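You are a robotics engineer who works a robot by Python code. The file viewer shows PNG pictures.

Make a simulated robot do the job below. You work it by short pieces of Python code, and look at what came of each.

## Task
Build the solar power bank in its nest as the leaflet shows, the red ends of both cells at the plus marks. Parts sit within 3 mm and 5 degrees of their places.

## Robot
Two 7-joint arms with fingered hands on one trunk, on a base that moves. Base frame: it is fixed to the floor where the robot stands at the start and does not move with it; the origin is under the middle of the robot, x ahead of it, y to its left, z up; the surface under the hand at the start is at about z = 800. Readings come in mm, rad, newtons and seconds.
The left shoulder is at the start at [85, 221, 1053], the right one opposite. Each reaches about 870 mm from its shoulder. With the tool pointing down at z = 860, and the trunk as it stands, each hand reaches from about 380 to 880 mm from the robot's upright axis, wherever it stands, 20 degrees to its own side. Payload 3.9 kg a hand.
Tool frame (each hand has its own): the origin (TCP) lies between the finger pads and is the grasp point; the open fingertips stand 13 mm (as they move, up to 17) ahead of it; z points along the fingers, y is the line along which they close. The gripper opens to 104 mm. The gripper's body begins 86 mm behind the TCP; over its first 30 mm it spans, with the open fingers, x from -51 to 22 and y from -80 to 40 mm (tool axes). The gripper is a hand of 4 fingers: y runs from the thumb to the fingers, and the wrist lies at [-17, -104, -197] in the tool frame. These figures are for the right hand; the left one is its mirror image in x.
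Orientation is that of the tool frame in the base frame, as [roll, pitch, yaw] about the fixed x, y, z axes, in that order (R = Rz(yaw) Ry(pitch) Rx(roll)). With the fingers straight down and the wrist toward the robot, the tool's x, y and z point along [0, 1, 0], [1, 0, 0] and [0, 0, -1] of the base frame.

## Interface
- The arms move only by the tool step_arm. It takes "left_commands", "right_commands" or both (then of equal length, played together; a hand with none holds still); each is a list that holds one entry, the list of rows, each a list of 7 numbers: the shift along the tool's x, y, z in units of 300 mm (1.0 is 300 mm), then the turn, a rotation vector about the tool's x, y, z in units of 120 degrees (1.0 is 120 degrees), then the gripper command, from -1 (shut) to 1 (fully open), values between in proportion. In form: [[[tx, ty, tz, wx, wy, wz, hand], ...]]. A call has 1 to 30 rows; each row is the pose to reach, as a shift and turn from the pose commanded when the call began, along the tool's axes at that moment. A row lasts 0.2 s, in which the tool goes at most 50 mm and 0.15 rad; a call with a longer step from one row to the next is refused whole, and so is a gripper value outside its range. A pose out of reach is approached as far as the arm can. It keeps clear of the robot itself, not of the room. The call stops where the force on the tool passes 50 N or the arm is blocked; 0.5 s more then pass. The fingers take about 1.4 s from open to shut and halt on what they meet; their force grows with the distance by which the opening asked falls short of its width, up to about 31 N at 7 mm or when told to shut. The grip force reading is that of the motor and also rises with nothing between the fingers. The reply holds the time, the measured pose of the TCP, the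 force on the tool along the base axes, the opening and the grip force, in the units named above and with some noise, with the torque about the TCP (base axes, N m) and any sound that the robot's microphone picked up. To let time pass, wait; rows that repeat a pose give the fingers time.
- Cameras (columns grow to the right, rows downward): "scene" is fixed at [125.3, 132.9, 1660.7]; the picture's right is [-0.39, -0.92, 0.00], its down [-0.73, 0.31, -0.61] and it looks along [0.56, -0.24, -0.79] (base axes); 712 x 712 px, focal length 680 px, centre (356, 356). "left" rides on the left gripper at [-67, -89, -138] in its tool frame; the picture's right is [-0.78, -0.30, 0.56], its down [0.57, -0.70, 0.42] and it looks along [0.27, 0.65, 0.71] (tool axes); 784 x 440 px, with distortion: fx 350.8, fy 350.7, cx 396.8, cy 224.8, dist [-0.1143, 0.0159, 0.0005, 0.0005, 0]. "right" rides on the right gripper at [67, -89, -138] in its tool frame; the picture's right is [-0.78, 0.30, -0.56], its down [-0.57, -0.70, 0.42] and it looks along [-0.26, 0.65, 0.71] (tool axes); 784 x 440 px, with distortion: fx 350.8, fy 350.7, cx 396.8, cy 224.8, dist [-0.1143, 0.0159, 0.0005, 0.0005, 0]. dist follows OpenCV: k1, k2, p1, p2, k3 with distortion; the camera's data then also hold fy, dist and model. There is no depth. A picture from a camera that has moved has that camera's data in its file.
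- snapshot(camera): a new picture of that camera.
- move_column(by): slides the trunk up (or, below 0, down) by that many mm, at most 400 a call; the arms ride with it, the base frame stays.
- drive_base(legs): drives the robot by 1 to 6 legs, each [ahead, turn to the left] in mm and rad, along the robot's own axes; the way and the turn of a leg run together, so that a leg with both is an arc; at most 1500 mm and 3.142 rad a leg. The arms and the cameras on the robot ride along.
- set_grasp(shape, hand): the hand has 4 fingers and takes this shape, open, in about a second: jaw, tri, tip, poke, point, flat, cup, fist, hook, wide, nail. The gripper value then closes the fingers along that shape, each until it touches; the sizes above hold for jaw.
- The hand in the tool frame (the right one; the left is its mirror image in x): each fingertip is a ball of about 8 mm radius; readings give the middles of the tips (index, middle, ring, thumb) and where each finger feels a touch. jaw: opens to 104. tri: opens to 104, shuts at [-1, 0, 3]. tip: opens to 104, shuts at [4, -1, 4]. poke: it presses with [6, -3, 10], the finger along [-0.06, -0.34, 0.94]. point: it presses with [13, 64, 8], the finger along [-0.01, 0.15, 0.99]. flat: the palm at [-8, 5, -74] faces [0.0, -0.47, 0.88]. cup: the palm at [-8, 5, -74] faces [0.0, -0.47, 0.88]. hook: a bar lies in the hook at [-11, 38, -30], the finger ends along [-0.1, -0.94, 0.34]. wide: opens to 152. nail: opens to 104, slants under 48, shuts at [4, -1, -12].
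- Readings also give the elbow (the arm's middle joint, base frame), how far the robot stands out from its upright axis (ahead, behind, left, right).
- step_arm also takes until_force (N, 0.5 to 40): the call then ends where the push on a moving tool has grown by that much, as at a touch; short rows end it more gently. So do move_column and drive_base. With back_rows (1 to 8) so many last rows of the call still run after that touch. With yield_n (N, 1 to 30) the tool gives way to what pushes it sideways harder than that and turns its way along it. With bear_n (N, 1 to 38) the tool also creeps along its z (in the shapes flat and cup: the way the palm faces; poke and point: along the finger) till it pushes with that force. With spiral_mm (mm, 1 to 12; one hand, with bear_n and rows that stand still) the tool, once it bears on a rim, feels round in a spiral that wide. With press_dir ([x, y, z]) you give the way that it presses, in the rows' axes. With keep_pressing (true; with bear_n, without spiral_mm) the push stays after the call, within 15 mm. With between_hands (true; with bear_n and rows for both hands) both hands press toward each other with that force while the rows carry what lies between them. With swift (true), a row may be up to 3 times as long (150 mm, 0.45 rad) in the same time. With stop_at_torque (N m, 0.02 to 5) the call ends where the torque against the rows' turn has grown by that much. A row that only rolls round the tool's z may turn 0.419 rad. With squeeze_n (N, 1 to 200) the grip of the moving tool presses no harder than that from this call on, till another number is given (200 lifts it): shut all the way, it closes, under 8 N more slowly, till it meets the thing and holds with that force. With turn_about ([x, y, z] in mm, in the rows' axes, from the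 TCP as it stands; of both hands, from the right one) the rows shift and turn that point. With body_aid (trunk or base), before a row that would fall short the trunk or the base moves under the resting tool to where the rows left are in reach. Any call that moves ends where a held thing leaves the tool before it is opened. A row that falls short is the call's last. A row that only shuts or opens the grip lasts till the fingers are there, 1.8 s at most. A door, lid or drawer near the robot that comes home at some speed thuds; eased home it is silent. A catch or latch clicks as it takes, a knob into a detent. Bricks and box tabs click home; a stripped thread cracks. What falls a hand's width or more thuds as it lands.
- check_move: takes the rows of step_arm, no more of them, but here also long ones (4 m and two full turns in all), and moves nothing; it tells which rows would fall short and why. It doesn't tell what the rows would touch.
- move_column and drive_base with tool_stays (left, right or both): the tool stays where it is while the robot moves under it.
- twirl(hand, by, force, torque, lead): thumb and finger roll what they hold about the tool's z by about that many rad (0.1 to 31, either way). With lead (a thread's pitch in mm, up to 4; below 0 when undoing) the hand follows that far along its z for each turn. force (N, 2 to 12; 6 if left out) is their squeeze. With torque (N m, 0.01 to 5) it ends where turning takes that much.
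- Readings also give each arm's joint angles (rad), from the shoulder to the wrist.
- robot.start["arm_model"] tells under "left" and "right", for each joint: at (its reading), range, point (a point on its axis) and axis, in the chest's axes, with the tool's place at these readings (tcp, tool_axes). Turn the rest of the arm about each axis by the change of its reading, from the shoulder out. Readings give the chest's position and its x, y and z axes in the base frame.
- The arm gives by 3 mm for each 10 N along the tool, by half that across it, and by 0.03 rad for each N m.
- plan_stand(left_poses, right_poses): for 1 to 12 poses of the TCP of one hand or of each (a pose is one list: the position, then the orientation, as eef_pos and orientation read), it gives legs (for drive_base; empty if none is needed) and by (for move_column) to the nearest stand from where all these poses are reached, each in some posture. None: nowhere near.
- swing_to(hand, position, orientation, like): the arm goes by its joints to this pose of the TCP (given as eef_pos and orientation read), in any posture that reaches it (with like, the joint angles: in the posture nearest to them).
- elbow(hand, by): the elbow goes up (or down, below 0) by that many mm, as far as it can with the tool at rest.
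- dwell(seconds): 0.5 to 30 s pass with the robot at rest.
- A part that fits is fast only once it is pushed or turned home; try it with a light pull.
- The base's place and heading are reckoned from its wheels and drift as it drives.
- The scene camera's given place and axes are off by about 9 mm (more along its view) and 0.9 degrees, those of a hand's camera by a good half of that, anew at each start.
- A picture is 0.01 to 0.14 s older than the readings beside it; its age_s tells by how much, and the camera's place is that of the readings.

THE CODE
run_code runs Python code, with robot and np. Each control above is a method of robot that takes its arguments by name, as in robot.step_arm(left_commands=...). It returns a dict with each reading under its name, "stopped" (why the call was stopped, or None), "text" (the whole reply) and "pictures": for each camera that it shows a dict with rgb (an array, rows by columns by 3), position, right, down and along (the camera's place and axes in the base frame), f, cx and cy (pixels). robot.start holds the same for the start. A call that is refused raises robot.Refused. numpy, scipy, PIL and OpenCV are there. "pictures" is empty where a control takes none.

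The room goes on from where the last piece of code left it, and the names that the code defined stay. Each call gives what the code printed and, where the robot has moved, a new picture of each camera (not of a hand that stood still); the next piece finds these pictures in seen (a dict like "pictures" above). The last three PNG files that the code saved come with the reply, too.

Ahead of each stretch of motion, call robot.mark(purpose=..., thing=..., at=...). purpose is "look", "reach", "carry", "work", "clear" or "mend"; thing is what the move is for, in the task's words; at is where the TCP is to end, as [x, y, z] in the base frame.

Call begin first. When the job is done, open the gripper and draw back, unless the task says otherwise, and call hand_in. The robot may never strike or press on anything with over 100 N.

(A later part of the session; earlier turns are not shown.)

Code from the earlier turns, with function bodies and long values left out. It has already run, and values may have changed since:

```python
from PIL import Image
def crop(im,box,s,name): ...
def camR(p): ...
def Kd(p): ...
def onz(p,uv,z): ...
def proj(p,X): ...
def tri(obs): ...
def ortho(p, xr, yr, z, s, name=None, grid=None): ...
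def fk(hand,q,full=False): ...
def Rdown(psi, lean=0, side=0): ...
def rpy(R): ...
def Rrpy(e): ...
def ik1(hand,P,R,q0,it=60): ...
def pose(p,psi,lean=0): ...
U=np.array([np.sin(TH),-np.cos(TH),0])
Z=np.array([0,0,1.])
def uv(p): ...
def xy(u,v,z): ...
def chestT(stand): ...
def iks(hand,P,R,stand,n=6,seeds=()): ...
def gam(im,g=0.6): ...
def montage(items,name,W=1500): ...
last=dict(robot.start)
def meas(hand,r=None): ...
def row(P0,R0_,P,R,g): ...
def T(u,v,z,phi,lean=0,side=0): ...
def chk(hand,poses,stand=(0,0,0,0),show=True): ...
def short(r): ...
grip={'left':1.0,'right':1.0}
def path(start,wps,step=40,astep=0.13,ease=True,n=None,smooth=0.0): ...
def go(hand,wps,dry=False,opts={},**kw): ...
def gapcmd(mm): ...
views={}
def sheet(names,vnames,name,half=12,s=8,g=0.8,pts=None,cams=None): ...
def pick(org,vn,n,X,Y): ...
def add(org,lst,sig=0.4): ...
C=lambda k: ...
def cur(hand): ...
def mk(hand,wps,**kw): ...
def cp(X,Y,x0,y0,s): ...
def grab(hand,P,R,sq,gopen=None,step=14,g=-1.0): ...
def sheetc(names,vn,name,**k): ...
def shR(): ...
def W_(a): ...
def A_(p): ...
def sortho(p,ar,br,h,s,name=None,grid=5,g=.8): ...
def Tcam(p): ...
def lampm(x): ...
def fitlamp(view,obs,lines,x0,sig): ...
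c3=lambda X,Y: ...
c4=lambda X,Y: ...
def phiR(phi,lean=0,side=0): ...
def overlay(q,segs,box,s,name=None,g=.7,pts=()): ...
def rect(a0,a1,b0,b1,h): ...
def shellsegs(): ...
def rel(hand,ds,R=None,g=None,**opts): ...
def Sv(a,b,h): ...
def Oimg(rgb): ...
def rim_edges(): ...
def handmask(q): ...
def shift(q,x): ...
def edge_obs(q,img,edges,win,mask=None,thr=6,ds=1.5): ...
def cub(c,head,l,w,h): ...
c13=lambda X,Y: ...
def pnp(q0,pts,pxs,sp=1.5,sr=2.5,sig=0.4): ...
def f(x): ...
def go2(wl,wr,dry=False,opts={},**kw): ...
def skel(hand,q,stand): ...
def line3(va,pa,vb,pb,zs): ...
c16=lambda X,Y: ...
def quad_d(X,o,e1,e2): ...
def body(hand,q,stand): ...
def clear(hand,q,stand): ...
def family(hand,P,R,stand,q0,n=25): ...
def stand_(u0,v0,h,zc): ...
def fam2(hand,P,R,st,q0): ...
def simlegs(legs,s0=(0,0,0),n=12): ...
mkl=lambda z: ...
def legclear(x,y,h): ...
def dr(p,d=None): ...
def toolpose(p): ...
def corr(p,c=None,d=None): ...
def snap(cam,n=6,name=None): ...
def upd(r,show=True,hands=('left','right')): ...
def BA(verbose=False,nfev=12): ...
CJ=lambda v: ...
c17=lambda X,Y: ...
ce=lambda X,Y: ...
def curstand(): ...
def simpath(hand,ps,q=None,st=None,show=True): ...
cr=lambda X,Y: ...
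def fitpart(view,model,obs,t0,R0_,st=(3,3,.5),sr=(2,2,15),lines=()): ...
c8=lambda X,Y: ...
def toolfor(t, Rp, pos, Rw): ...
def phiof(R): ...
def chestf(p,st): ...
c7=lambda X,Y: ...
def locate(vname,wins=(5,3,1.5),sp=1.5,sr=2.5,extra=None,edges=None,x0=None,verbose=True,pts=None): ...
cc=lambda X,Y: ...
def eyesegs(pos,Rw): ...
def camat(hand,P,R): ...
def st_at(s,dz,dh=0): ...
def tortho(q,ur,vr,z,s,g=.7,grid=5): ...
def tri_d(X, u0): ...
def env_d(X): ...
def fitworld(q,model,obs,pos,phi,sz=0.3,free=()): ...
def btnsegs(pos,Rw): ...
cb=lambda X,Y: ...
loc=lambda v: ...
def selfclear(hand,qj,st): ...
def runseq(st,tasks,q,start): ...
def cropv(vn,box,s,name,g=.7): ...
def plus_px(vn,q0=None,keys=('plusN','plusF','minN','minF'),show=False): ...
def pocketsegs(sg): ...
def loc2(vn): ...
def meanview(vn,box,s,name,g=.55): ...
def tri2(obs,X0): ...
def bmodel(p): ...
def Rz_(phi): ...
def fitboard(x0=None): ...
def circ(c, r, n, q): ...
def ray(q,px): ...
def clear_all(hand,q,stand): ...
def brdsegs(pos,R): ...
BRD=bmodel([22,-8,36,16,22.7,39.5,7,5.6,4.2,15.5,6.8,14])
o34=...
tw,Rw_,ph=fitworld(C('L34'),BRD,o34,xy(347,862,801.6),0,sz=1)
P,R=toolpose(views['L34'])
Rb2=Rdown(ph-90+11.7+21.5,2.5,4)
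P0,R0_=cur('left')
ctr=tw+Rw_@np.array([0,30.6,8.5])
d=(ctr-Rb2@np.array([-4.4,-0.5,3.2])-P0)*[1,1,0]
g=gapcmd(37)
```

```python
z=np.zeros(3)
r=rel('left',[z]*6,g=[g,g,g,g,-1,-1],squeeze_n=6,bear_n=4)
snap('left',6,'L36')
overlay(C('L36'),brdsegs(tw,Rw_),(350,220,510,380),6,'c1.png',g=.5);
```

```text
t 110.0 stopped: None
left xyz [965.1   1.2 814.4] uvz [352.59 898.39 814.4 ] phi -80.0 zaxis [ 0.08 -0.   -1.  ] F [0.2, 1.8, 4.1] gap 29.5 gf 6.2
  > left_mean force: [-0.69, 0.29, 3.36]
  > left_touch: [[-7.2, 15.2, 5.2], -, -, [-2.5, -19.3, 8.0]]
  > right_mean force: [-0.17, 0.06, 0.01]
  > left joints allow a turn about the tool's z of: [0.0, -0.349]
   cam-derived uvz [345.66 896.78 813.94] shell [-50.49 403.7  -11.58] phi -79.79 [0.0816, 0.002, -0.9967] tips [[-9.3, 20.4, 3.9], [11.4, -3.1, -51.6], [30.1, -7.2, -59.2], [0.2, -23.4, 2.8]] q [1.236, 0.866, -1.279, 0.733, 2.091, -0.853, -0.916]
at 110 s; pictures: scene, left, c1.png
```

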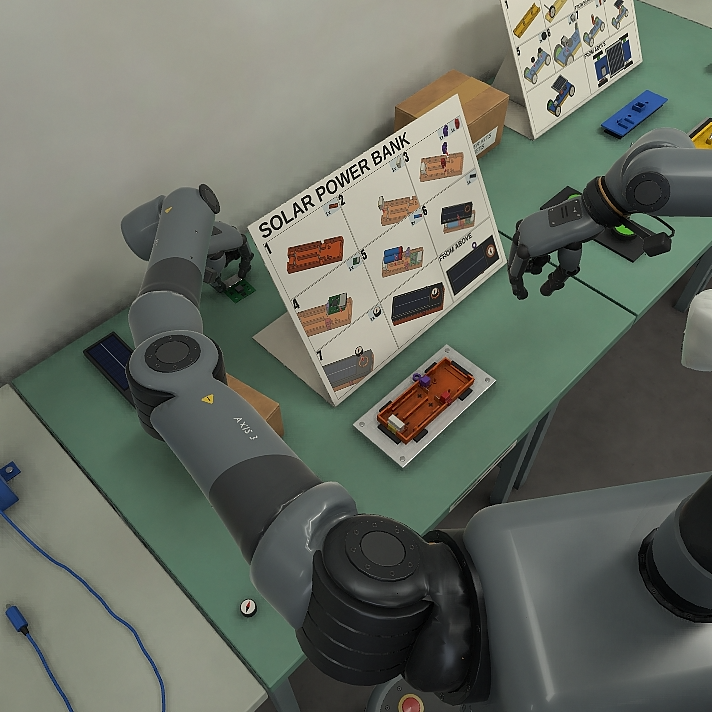

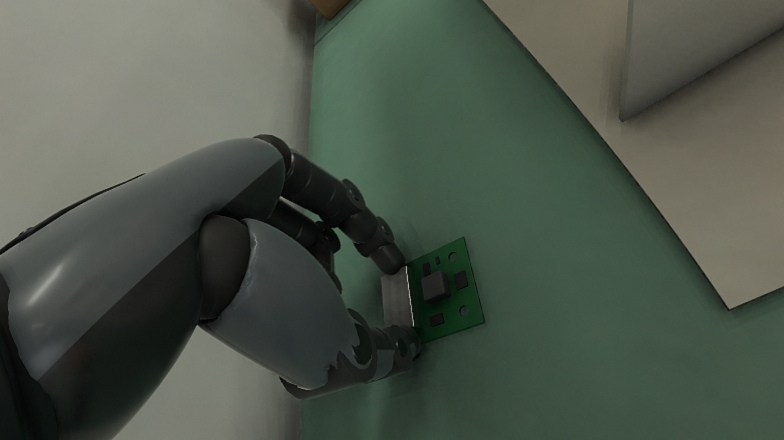

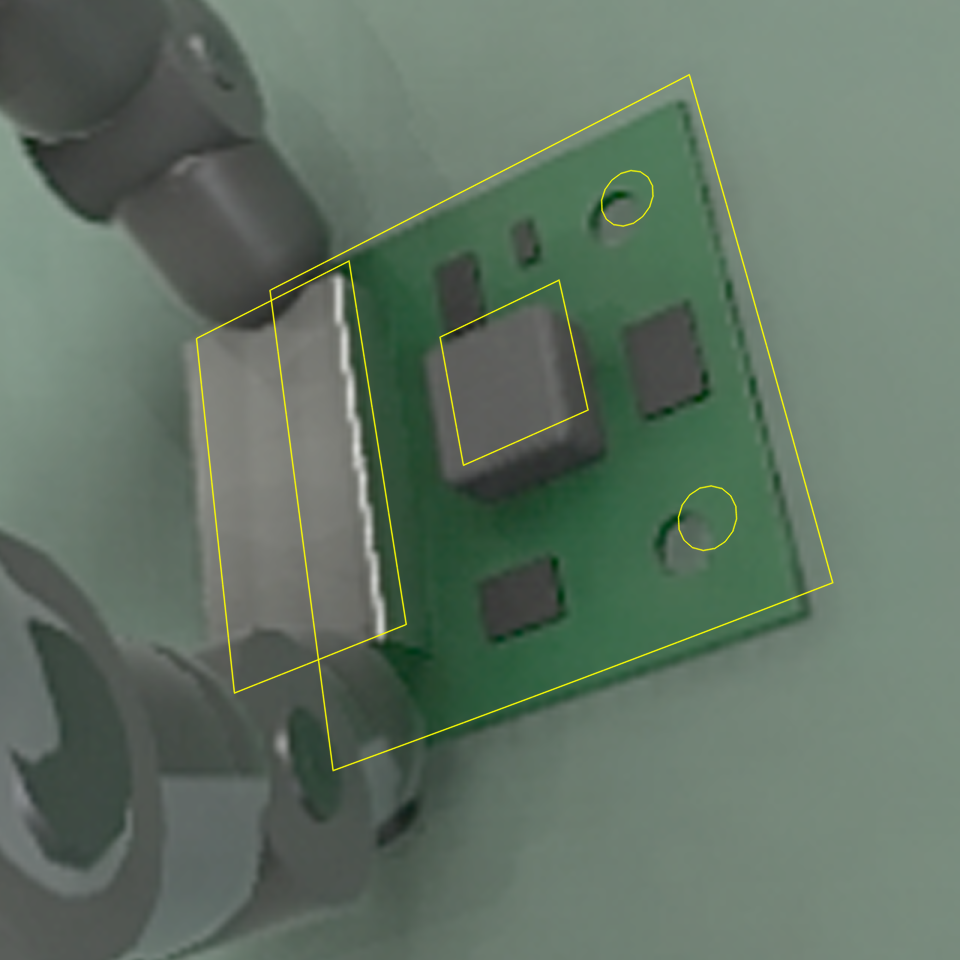

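```python
robot.mark(purpose='carry',thing='circuit board',at=list(map(float,W_((65,0,8)))))
r=rel('left',[Z*4,Z*10,Z*18-U*1,Z*26-U*4,Z*30-U*6])
snap('left',6,'L37')
a=cropv('L36',(360,225,510,365),6,None,g=.5); b=cropv('L37',(360,225,510,365),6,None,g=.5); Image.fromarray(np.hstack([a,b])).save('c1.png')
```

```text
t 111.5 stopped: stopped in row 5 (left hand): the held thing left the tool; the commanded pose is now the measured one
left xyz [964.6   4.4 834.7] uvz [349.43 899.09 834.7 ] phi -80.1 zaxis [ 0.08  0.   -1.  ] F [0.2, 0.0, 0.3] gap 11.7 gf 0.1
  > left joints allow a turn about the tool's z of: [0.0, -0.349]
  > stopped in row 5 (left hand): the held thing left the tool; the commanded pose is now the measured one
   cam-derived uvz [343.08 897.5  835.09] shell [-53.06 404.43   9.57] phi -79.80 [0.082, -0.0004, -0.9966] tips [[-7.7, 12.5, 3.2], [11.6, -2.8, -46.2], [30.6, -7.6, -55.6], [-0.1, -15.1, 2.9]] q [1.251, 0.918, -1.276, 0.798, 2.075, -0.869, -0.876]
at 112 s; pictures: scene, left, c1.png
```

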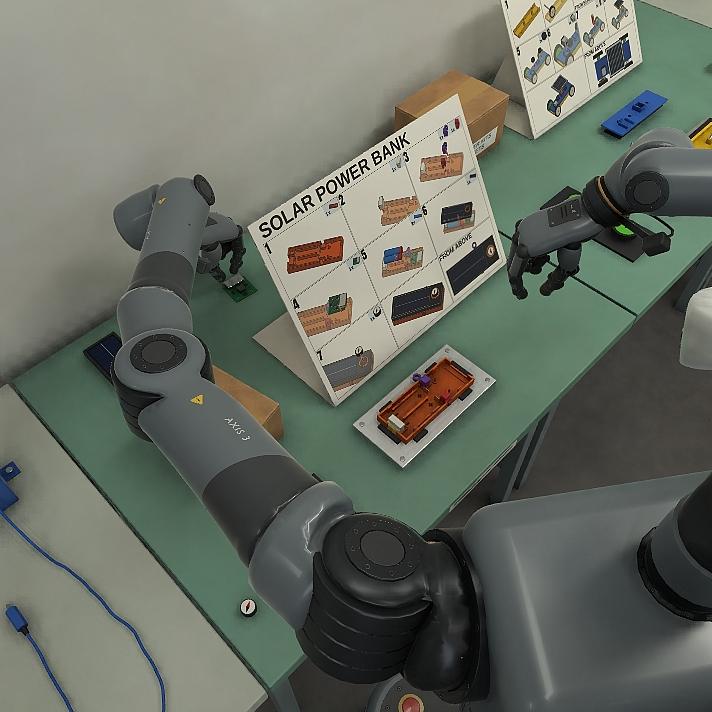

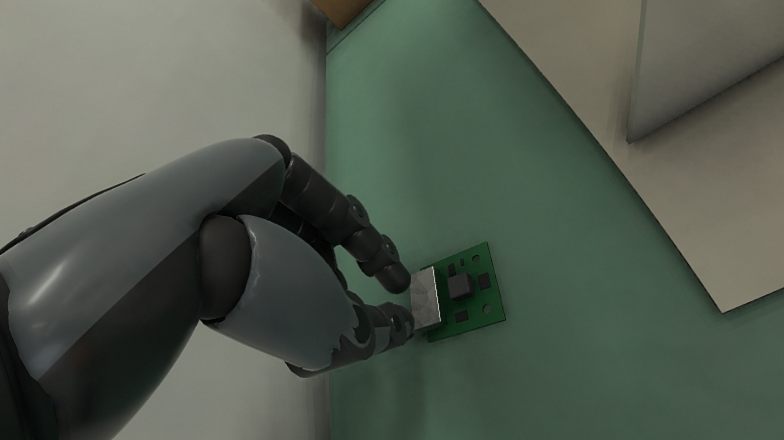

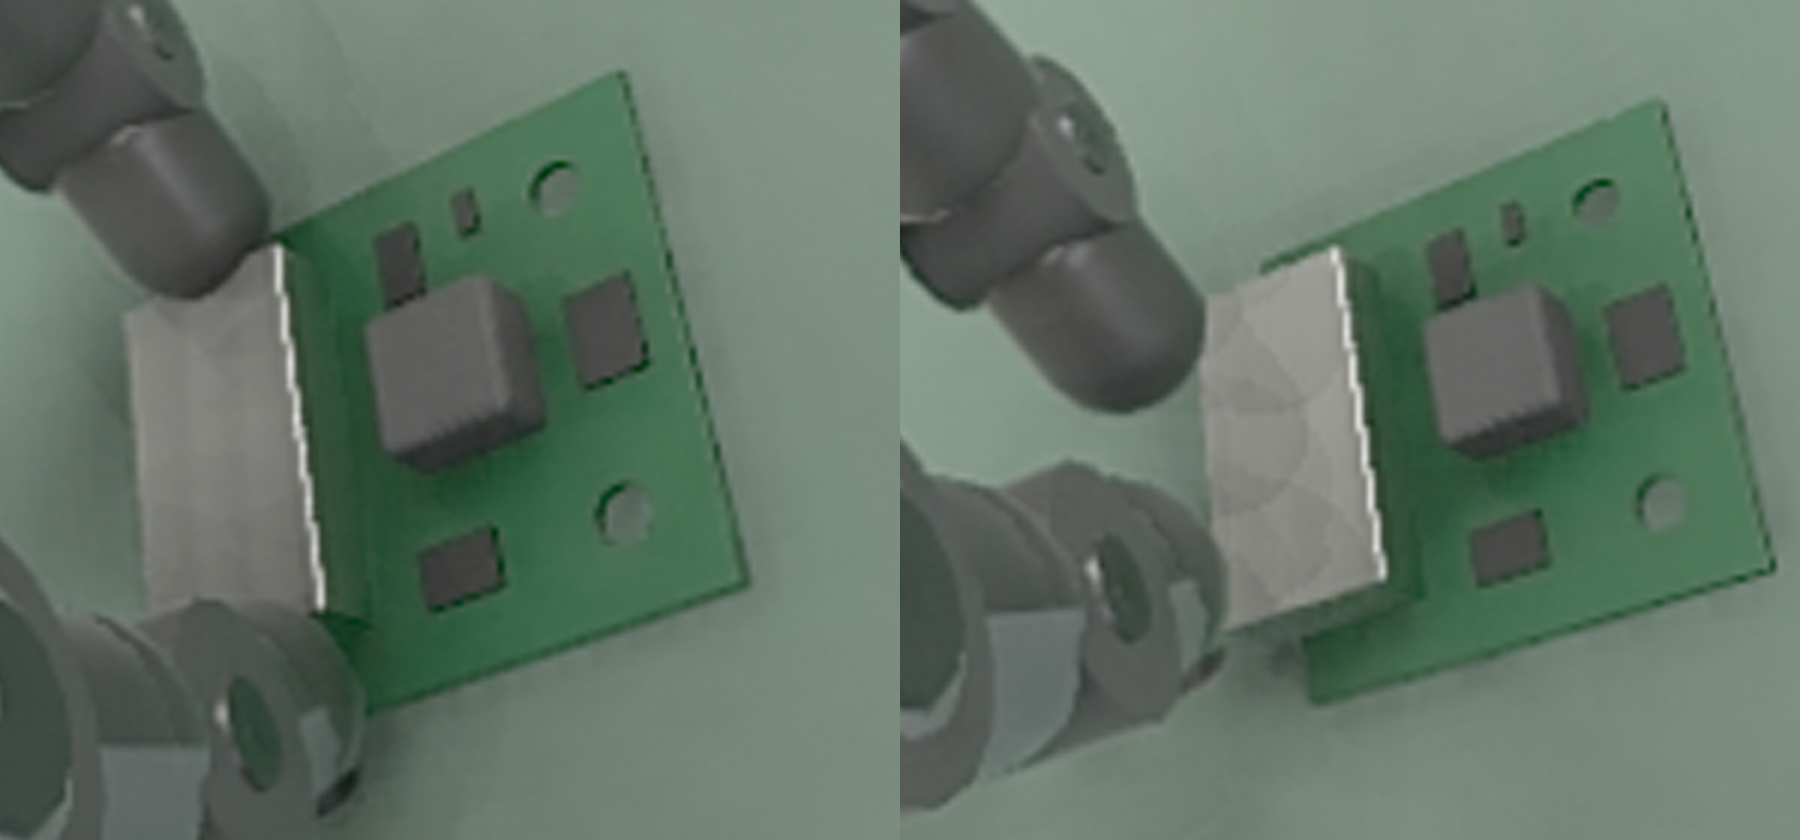

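```python
o37={k:np.array(cp(p[0]-900,p[1],360,225,6)) for k,p in dict(bNL=(1775,568),bNR=(1663,94),bFL=(1316,700),bFR=(1259,267),hNL=(1388,580),hNR=(1340,244),oL=(1660,502),oR=(1596,202)).items()}
tw,Rw_,ph=fitworld(C('L37'),BRD,o37,xy(347,862,801.6),0,sz=1)
robot.mark(purpose='mend',thing='circuit board',at=list(map(float,tw+Rw_@np.array([0,22,0]))))
r=robot.set_grasp(shape='nail',hand='left'); grip['left']=1.0; upd(r,hands=('left',))
ctr=tw+Rw_@np.array([0,22,0]); Rb=Rdown(ph-90+10+21.5,0,0)
P0,R0_=cur('left'); Pn=ctr-Rb@np.array([-4.2,-1,0]); Pn[2]=826
g=gapcmd(47)
r=go('left',[(Pn,Rb,g)]); 
snap('left',6,'L38')
overlay(C('L38'),brdsegs(tw,Rw_),(330,190,530,410),5,'c1.png',g=.5);
```

```text
pos [346.42 860.88 800.52] phi -4.9 res [-0.1 -0.7 -0.9 -0.1 -1.6  1.5  0.6 -1.3 -0.3  0.1  0.3  0.6  0.9 -0.6  0.9  0.5 -1.1]
t 112.7 stopped: None
left xyz [963.7   4.1 835.4] uvz [349.38 898.15 835.4 ] phi -80.1 zaxis [ 0.08 -0.   -1.  ] F [0.8, -0.4, 0.2] gap 94.1 gf 0.0
   cam-derived uvz [342.48 896.98 835.  ] shell [-53.66 403.91   9.48] phi -79.92 [0.0841, 0.0002, -0.9965] tips [[-12.3, 56.4, 4.4], [10.8, -2.6, -45.8], [30.1, -7.2, -54.1], [-1.1, -56.3, 2.2]] q [1.253, 0.918, -1.276, 0.799, 2.073, -0.869, -0.873]
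t 114.9 stopped: None
left xyz [956.   -6.3 826.4] uvz [356.24 887.17 826.4 ] phi -85.0 zaxis [ 0. -0. -1.] F [-0.5, -0.4, -1.0] gap 49.5 gf 6.0
  > left joints allow a turn about the tool's z of: [0.0, 0.0]
   cam-derived uvz [348.68 885.8  825.86] shell [-47.48 392.72   0.34] phi -84.84 [-0.0001, -0.0014, -1.0] tips [[-9.3, 30.3, -11.1], [11.1, -3.7, -46.3], [30.1, -7.2, -54.1], [-1.1, -31.9, -11.9]] q [1.239, 0.648, -0.822, 0.384, 1.737, -1.159, -1.066]
at 115 s; pictures: scene, left, c1.png
```

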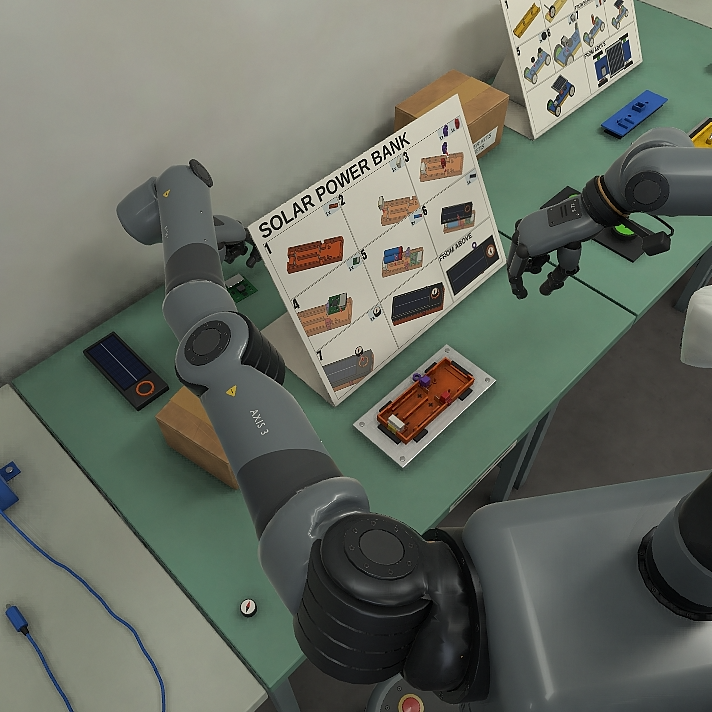

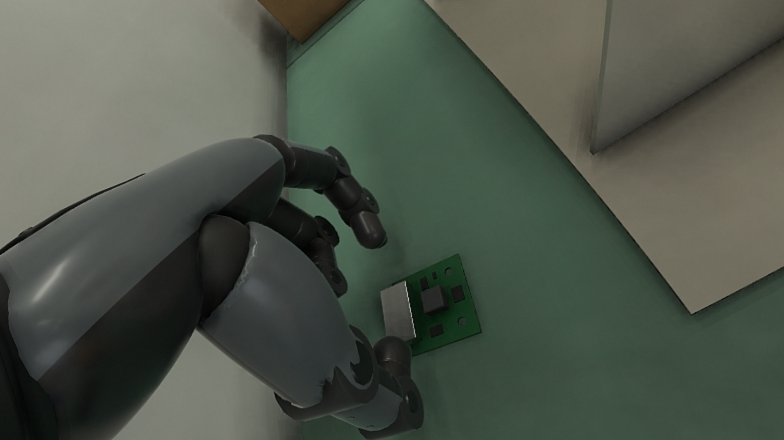

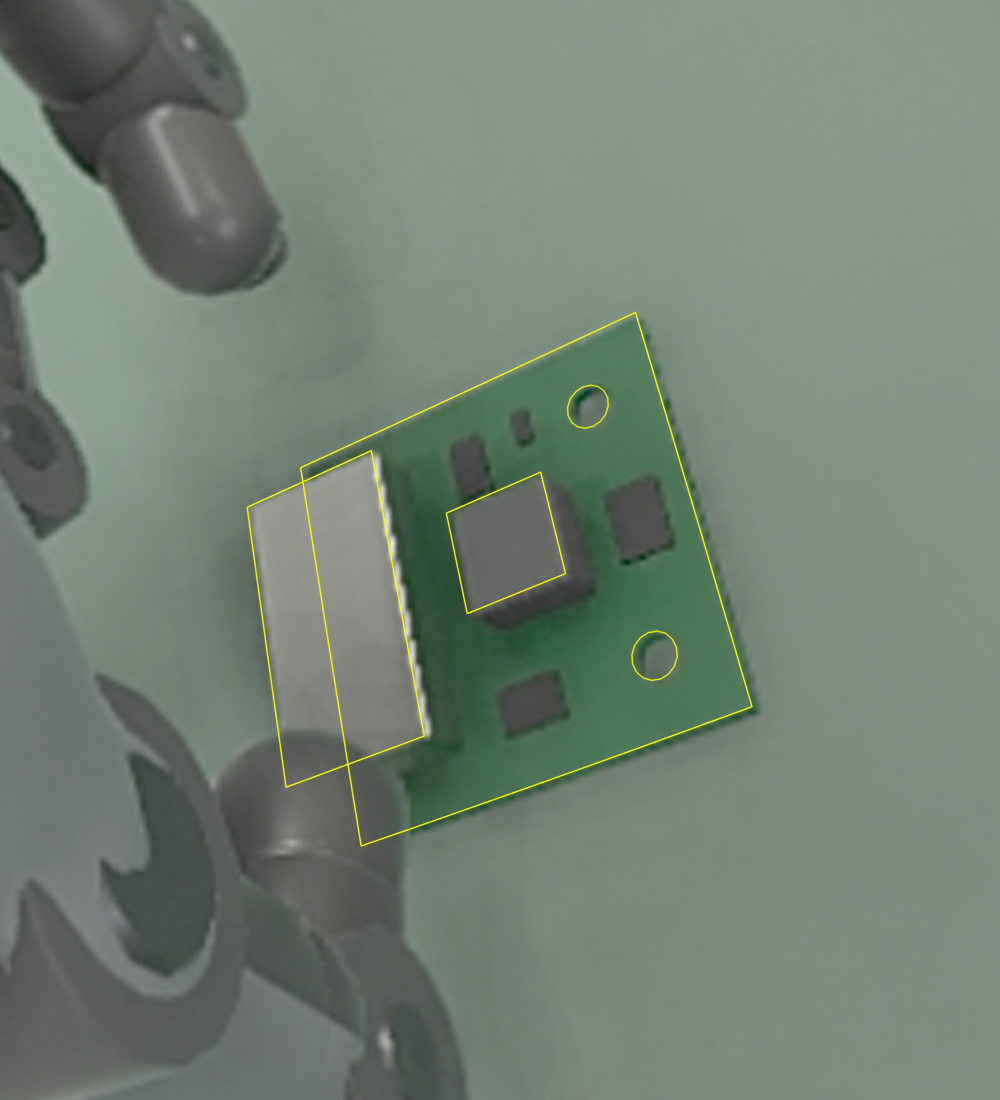

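```python
q=np.array(last['left_joint angles']); st=curstand(); print(st,clear_all('left',q,st), last['left_elbow'], uv(np.array(last['left_elbow'])))
print(last['text'])
P0,R0_=cur('left')
for dz in (0,-20,-40):
    st2=(st[0],st[1],st[2],st[3]+dz)
    for side in (0,2,4):
        Rb=Rdown(ph-90+10+21.5,0,side)
        ps=mk('left',[(P0-Z*28,Rb)])[1]; o=simpath('left',ps,st=st2,show=False); print(dz,side,clear_all('left',o[-1][2],st2),o[-1][1],o[-1][2].round(2))
S=snap('scene',4,'S6'); crop(gam(S['rgb'],.8),(100,130,340,380),4,'c1.png')
```

```text
(np.float64(147.7962045271011), np.float64(-139.04586894659258), np.float64(-14.145290123168648), np.float64(1117.2)) {'leaflet': (17, 'fore'), 'strut': (111, 'fing'), 'box': (113, 'cam'), 'wall': (23, 'wrist')} [577.5, 75.0, 1085.4] [ 141.87  564.8  1085.4 ]
time_s: 114.9
left_eef_pos: [956.0, -6.3, 826.4]
left_orientation: [3.139, -0.001, 0.463]
left_force: [-0.5, -0.4, -1.0]
left_torque: [0.01, -0.01, 0.01]
left_finger_gap: 49.5
left_gripper_force: 6.0
left_shape: nail
left_fingertips: [[-9.3, 30.3, -11.1], [11.1, -3.7, -46.3], [30.1, -7.2, -54.1], [-1.1, -31.9, -11.9]]
left_joint angles: [1.239, 0.648, -0.822, 0.384, 1.737, -1.159, -1.066]
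left_elbow: [577.5, 75.0, 1085.4]
right_eef_pos: [625.4, -351.4, 971.0]
right_orientation: [-3.135, 0.001, 2.644]
right_force: [-0.5, -0.3, -0.6]
right_torque: [0.0, -0.03, -0.02]
right_finger_gap: 17.7
right_gripper_force: 0.1
right_shape: tip
right_fingertips: [[7.7, 14.5, 3.8], [-11.7, -3.3, -45.8], [-30.8, -8.0, -54.3], [-0.2, -17.7, 2.0]]
right_joint angles: [1.955, 1.321, -1.82, 2.073, 2.243, -0.702, -0.497]
right_elbow: [293.4, -608.6, 1267.2]
left joints allow a turn about the tool's z of: [0.0, 0.0]
trunk travel left (down, up): [-568.0, 372.0]
robot x, y, heading: [149.6, -137.8, -0.255]
stands out: [806.0, 241.0, 474.0, 495.0]
chest position: [150.5, -139.5, 1117.2]
chest axes: [[0.9681, -0.2504, -0.0002], [0.2504, 0.9681, 0.0], [0.0002, 0.0, 1.0]]
0 0 {'leaflet': (23, 'fore'), 'strut': (98, 'fing'), 'box': (91, 'cam'), 'wall': (28, 'wrist')} 4.3 [ 1.16  0.63 -0.67  0.43  1.59 -1.14 -1.07]
0 2 {'leaflet': (22, 'fore'), 'strut': (100, 'fing'), 'box': (91, 'cam'), 'wall': (29, 'wrist')} 0.2 [ 1.18  0.66 -0.84  0.44  1.74 -1.09 -1.08]
0 4 {'leaflet': (28, 'fore'), 'strut': (98, 'fing'), 'box': (87, 'cam'), 'wall': (34, 'wrist')} 0.0 [ 1.11  0.75 -0.87  0.66  1.72 -1.02 -0.98]
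-20 0 {'leaflet': (21, 'fore'), 'strut': (102, 'fing'), 'box': (94, 'cam'), 'wall': (24, 'wrist')} 1.0 [ 1.22  0.62 -0.73  0.36  1.65 -1.16 -1.09]
-20 2 {'leaflet': (30, 'fore'), 'strut': (100, 'fing'), 'box': (86, 'elbow'), 'wall': (28, 'wrist')} 0.1 [ 1.15  0.74 -0.86  0.6   1.74 -1.09 -0.98]
-20 4 {'leaflet': (32, 'fore'), 'strut': (98, 'fing'), 'box': (83, 'elbow'), 'wall': (34, 'wrist')} 0.0 [ 1.11  0.79 -0.88  0.73  1.73 -1.04 -0.93]
-40 0 {'leaflet': (31, 'fore'), 'strut': (102, 'fing'), 'box': (79, 'elbow'), 'wall': (22, 'wrist')} 0.1 [ 1.21  0.72 -0.85  0.52  1.76 -1.16 -1.  ]
-40 2 {'leaflet': (35, 'fore'), 'strut': (100, 'fing'), 'box': (73, 'elbow'), 'wall': (27, 'wrist')} 0.1 [ 1.16  0.78 -0.88  0.68  1.75 -1.1  -0.93]
-40 4 {'leaflet': (35, 'fore'), 'strut': (98, 'fing'), 'box': (72, 'elbow'), 'wall': (33, 'wrist')} 0.0 [ 1.13  0.83 -0.9   0.78  1.73 -1.05 -0.89]
at 115 s; pictures: c1.png
```

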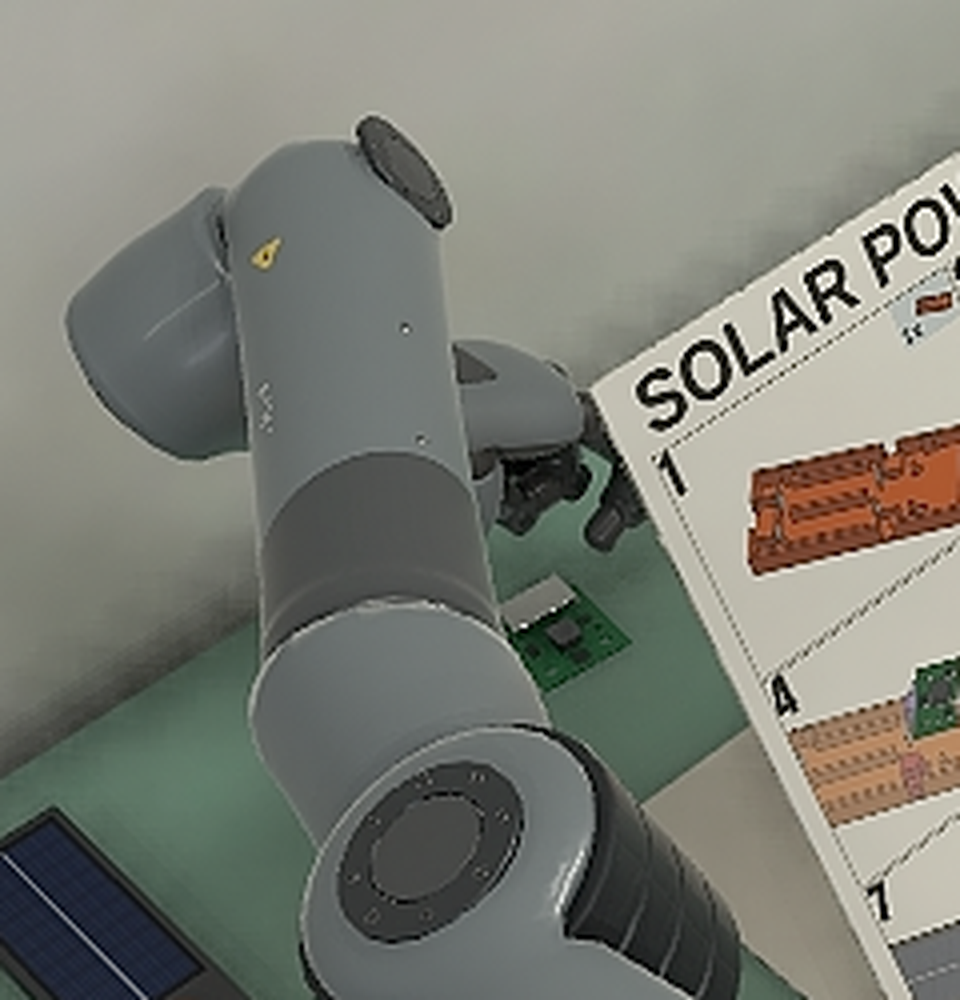

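```python
o38={k:np.array(cp(*p,330,190,5)) for k,p in dict(bNL=(757,709),bNR=(641,314),bFR=(303,471),hNL=(433,737),hNR=(378,451),hFR=(247,509),oL=(657,658),oR=(591,408)).items()}
tw,Rw_,ph=fitworld(C('L38'),BRD,o38,xy(347,862,801.6),0,sz=1)
P0,R0_=cur('left'); print([ (Rw_.T@(P0+R0_@t-tw)).round(1) for t in views['L38']['tips'][[0,3]]])
r=robot.move_column(by=-20); upd(r,hands=('left',))
snap('left',6,'L39')
overlay(C('L39'),brdsegs(tw,Rw_),(330,190,530,410),5,'c1.png',g=.5);
```

```text
pos [345.89 860.38 800.67] phi -4.8 res [ 0.4 -0.1 -0.5 -0.3  0.2 -0.6 -1.7  0.6 -1.3  0.5  1.3  0.1  1.1 -0.2  0.4 -0.1 -0.9]
[array([32.1, 21.7, 36.3]), array([-30.6,  18.9,  37.1])]
t 115.6 stopped: None
left xyz [958.1  -5.5 805.9] uvz [356.26 889.42 805.9 ] phi -85.0 zaxis [ 0. -0. -1.] F [-0.4, 0.5, 0.0] gap 46.7 gf 0.0
   cam-derived uvz [350.74 886.98 807.07] shell [-45.43 393.89 -18.45] phi -84.82 [-0.0006, -0.0008, -1.0] tips [[-10.4, 30.3, -12.3], [11.1, -3.7, -46.3], [30.1, -7.2, -54.1], [-0.8, -31.5, -12.7]] q [1.241, 0.649, -0.819, 0.386, 1.731, -1.162, -1.065]
at 116 s; pictures: scene, right, left, c1.png
```

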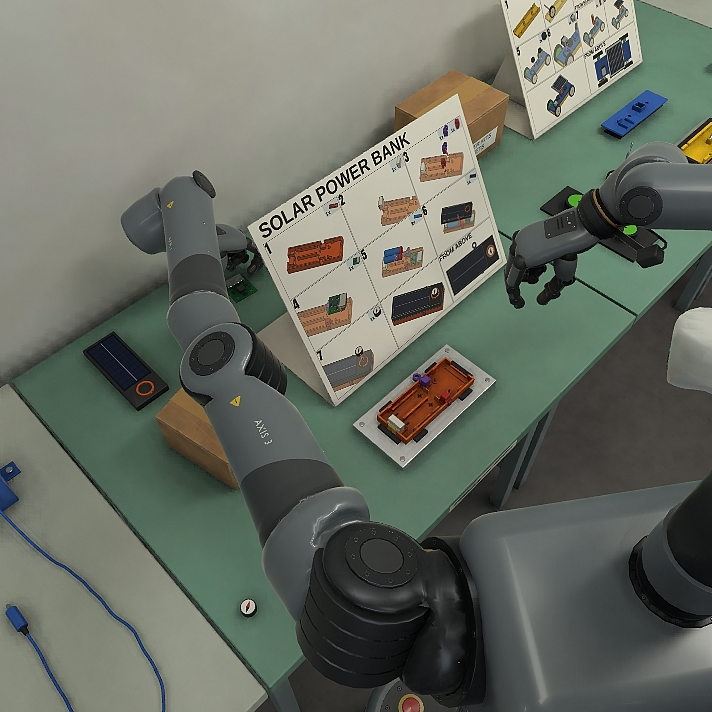

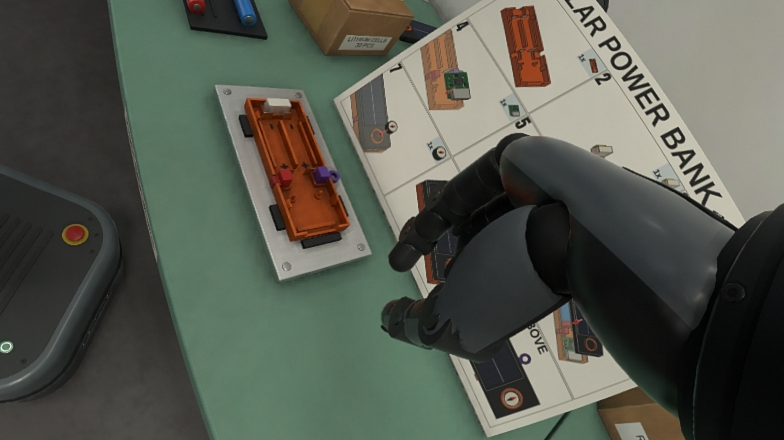

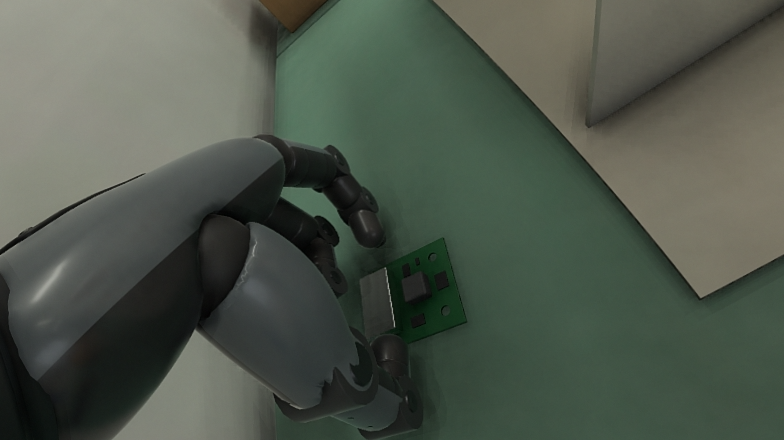

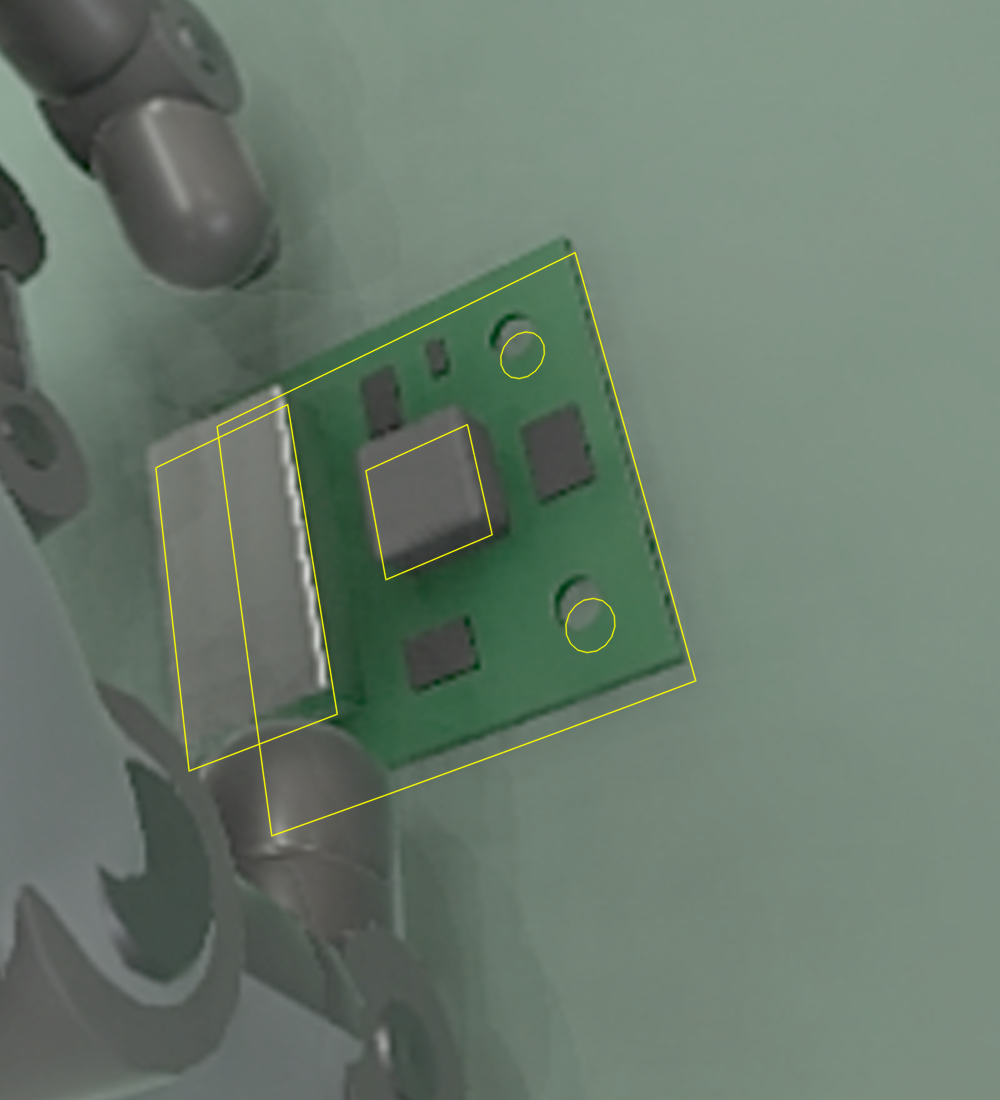

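```python
o39={k:np.array(cp(*p,330,190,5)) for k,p in dict(bNL=(684,657),bNR=(566,236),hNL=(328,686),hNR=(279,386),hFR=(146,450),oL=(579,602),oR=(513,337)).items()}
tw,Rw_,ph=fitworld(C('L39'),BRD,o39,xy(347,862,801.6),0,sz=1)
P0,R0_=toolpose(views['L39']); tips=views['L39']['tips']; print([ (Rw_.T@(P0+R0_@t-tw)).round(1) for t in tips[[0,3]]])
q_=Tcam(views['L39'])
overlay(q_,[((255,255,0),circ(tips[3],8,30,q_)),((255,255,0),circ(tips[0],8,30,q_))],(330,190,430,400),5,'c1.png',g=.55)
for nm,px in (('near',cp(279,245,330,190,5)),('mid',cp(268,275,330,190,5)),('far',cp(237,288,330,190,5))):
    d=ray(q_,px); print(nm,[(q_['position']+d*(x-q_['position'][0])/d[0]-tips[0]).round(1).tolist() for x in (-14,-12,-10,-8)])
Rb=Rdown(ph-90+10+21.5,0,1.5)
ctr=tw+Rw_@np.array([0,28.5,8]); Pb=ctr-Rb@np.array([-5.2,-0.7,-12.3]); print(uv(Pb),uv(P0))
ps=go('left',[(Pb-Z*3,Rb)],dry=True); o=simpath('left',ps); print(clear_all('left',o[-1][2],curstand()))
```

```text
pos [348.1  860.55 801.01] phi -4.8 res [-0.3 -0.2 -0.5 -0.8 -0.1  1.9  0.2 -0.3  1.1 -0.5 -0.1  0.1 -0.2 -0.5 -0.6]
[array([32.1, 21.7, 18.4]), array([-30.5,  20.2,  18.8])]
near [[-3.6, -4.8, 6.5], [-1.6, -0.7, 11.1], [0.4, 3.4, 15.7], [2.4, 7.5, 20.3]]
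mid [[-3.6, -11.6, 1.5], [-1.6, -7.7, 5.9], [0.4, -3.8, 10.3], [2.4, 0.0, 14.7]]
far [[-3.6, -17.1, -6.0], [-1.6, -13.4, -1.8], [0.4, -9.8, 2.4], [2.4, -6.1, 6.5]]
[350.69 894.51 796.85] [350.74 886.98 807.07]
2 rows; left hand would fall short: row 1, 2 (row 1: the arm is stretched; short by 4.0 mm and 0.0 rad; the last pose is in reach with the trunk moved by -50.0 mm; with body_aid the robot looks for a place from which the rows are in reach)
left min clear (16, 'leaflet', 'fore') end (16, 'leaflet', 'fore') maxerr 4.5 q_end [ 1.24  0.58 -0.69  0.29  1.6  -1.14 -1.13]
{'leaflet': (16, 'fore'), 'strut': (101, 'fore'), 'box': (92, 'cam'), 'wall': (26, 'wrist')}
at 116 s; pictures: scene, c1.png
```

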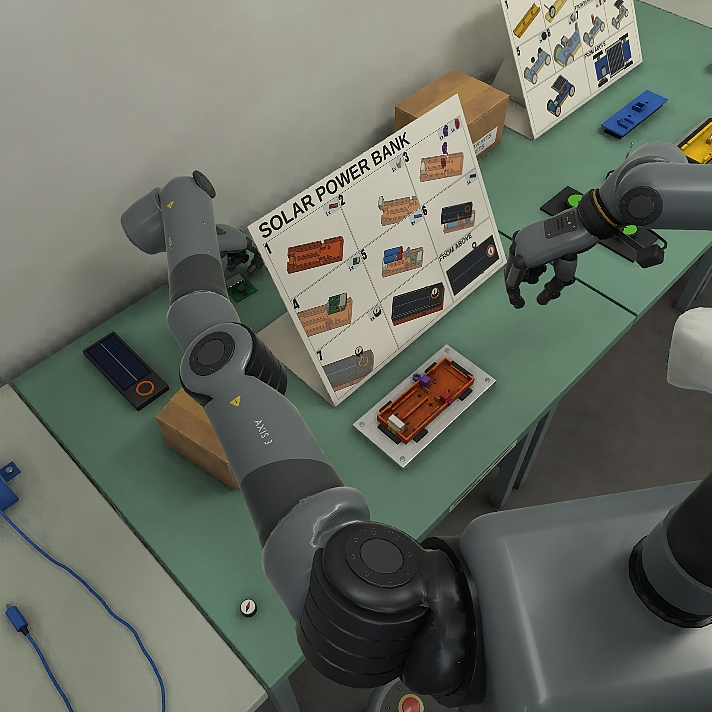

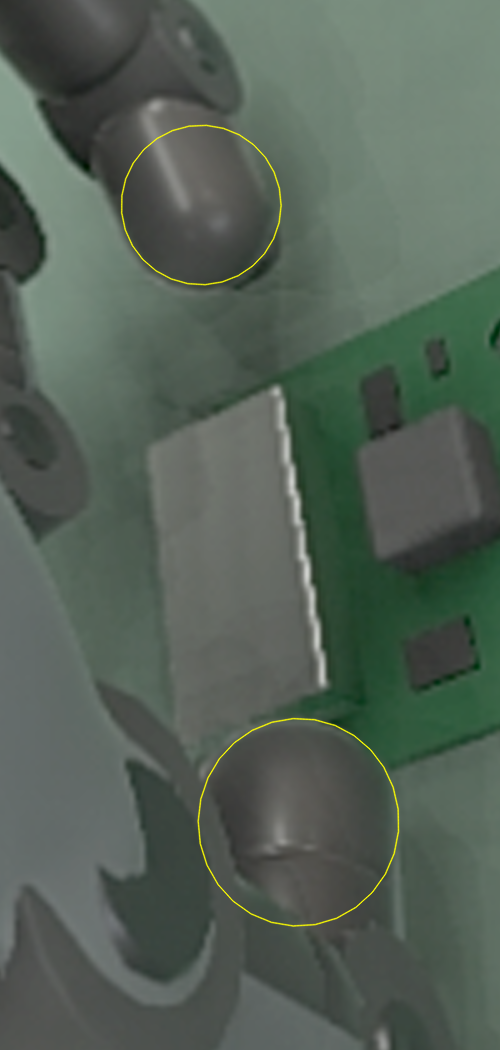

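```python
Rb=Rdown(ph-90+10+21.5,0,2.5)
Pb=ctr-Rb@np.array([-5.2,-0.7,-12.3])
P_before=P0.copy()
r=robot.move_column(by=-30,tool_stays='left'); upd(r,hands=('left',))
print(clear_all('left',np.array(last['left_joint angles']),curstand()))
snap('left',6,'L40')
ps=go('left',[(Pb-Z*3,Rb)],dry=True); o=simpath('left',ps); print(clear_all('left',o[-1][2],curstand()))
overlay(C('L40'),brdsegs(tw,Rw_),(330,190,530,410),5,'c1.png',g=.5);
```

```text
t 116.8 stopped: None
left xyz [957.6  -5.7 806.3] uvz [356.26 888.88 806.3 ] phi -85.0 zaxis [ 0. -0. -1.] F [-0.4, 0.2, 0.3] gap 46.7 gf 0.1
   cam-derived uvz [349.15 887.06 807.12] shell [-47.01 393.98 -18.41] phi -84.75 [0.0004, 0.0005, -1.0] tips [[-10.4, 30.3, -12.3], [11.1, -3.7, -46.3], [30.1, -7.2, -54.1], [-0.8, -31.5, -12.7]] q [1.22, 0.763, -0.878, 0.593, 1.77, -1.162, -0.942]
{'leaflet': (32, 'fore'), 'strut': (107, 'fing'), 'box': (74, 'elbow'), 'wall': (20, 'wrist')}
2 rows; every row is in reach
left min clear (21, 'wall', 'wrist') end (21, 'wall', 'wrist') maxerr 0.3 q_end [ 1.22  0.73 -0.88  0.55  1.75 -1.12 -0.99]
{'leaflet': (32, 'fore'), 'strut': (107, 'fing'), 'box': (70, 'elbow'), 'wall': (21, 'wrist')}
at 117 s; pictures: scene, right, c1.png
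```

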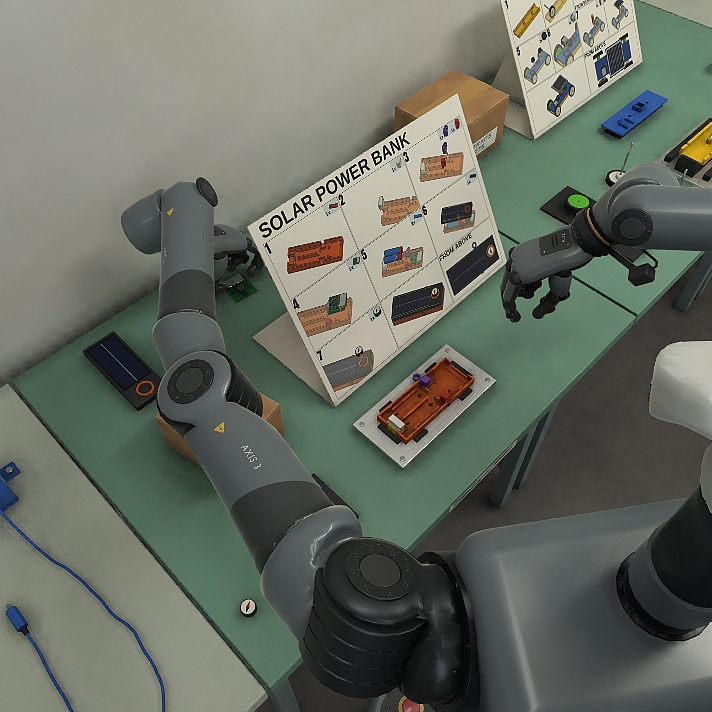

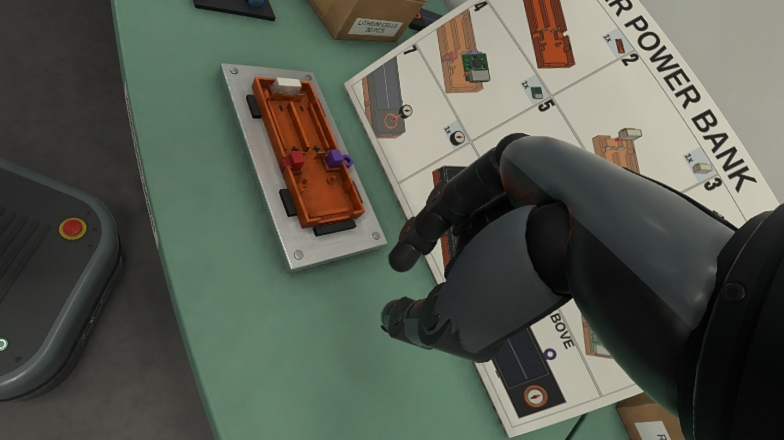

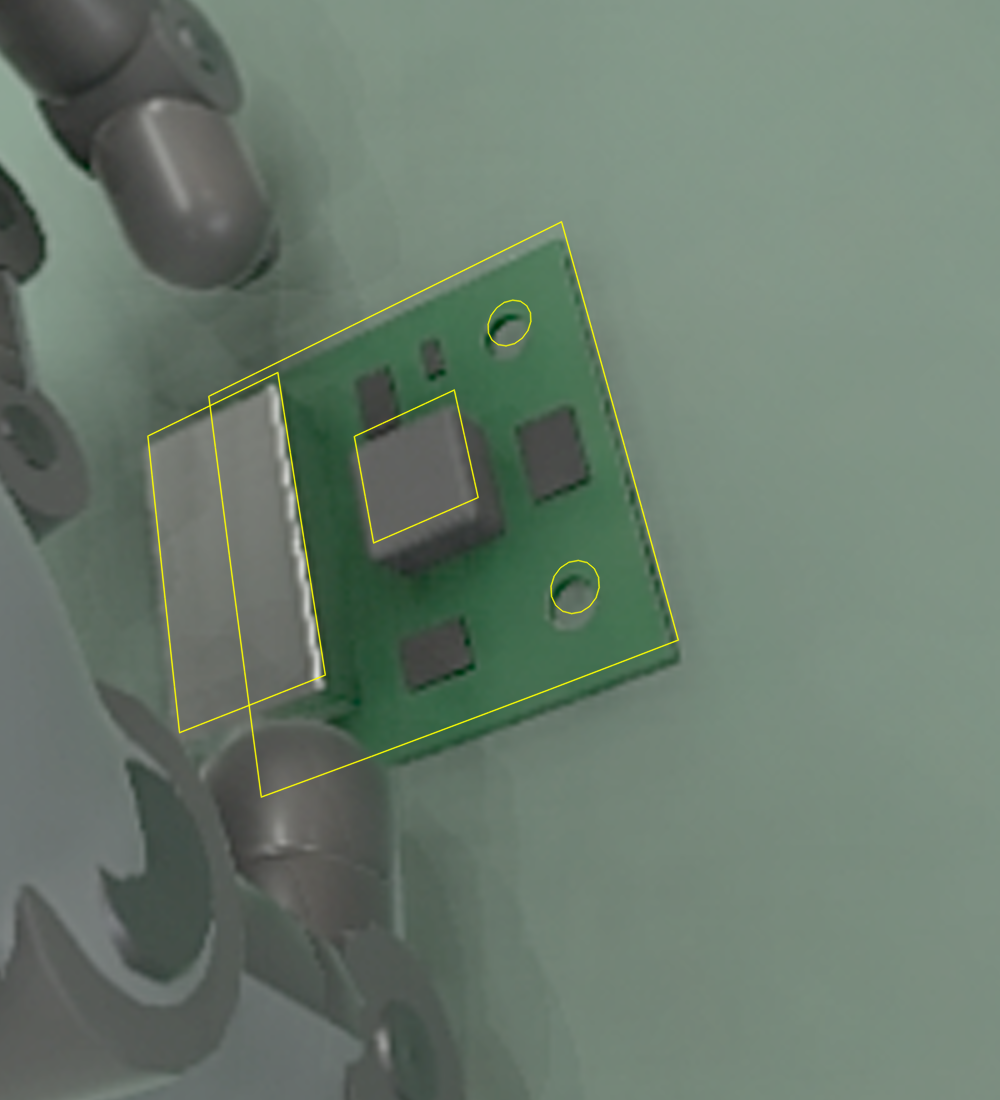

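```python
d=Pb-P_before; dxy=d*[1,1,0]; print(d)
r=rel('left',[dxy*0.5-Z*1,dxy-Z*3,dxy-Z*6,d+Z*1.5,d-Z*0.5,d-Z*2.5,d-Z*4],R=Rb,until_force=2.5)
snap('left',6,'L41')
overlay(C('L41'),brdsegs(tw,Rw_),(330,190,530,410),5,'c1.png',g=.5);
```

```text
[  7.18   2.89 -10.13]
t 118.8 stopped: stopped in row 7 (left hand): the force on the tool changed by as much as was asked; the commanded pose now lies on the row's line, as far along as the tool got
left xyz [963.2  -2.6 796.4] uvz [355.43 895.23 796.4 ] phi -85.5 zaxis [ 0.04  0.02 -1.  ] F [0.8, -0.3, 1.4] gap 46.9 gf 0.0
  > left_touch: [[-14.0, 26.4, -3.1], -, -, -]
  > left joints allow a turn about the tool's z of: [0.0, -2.269]
  > stopped in row 7 (left hand): the force on the tool changed by as much as was asked; the commanded pose now lies on the row's line, as far along as the tool got
   cam-derived uvz [348.62 894.22 797.36] shell [-47.54 401.13 -28.16] phi -85.21 [0.036, 0.0167, -0.9992] tips [[-10.4, 30.3, -12.3], [11.1, -3.7, -46.3], [30.1, -7.2, -54.1], [-0.8, -31.5, -12.7]] q [1.232, 0.717, -0.867, 0.508, 1.749, -1.14, -1.014]
at 119 s; pictures: scene, left, c1.png
```

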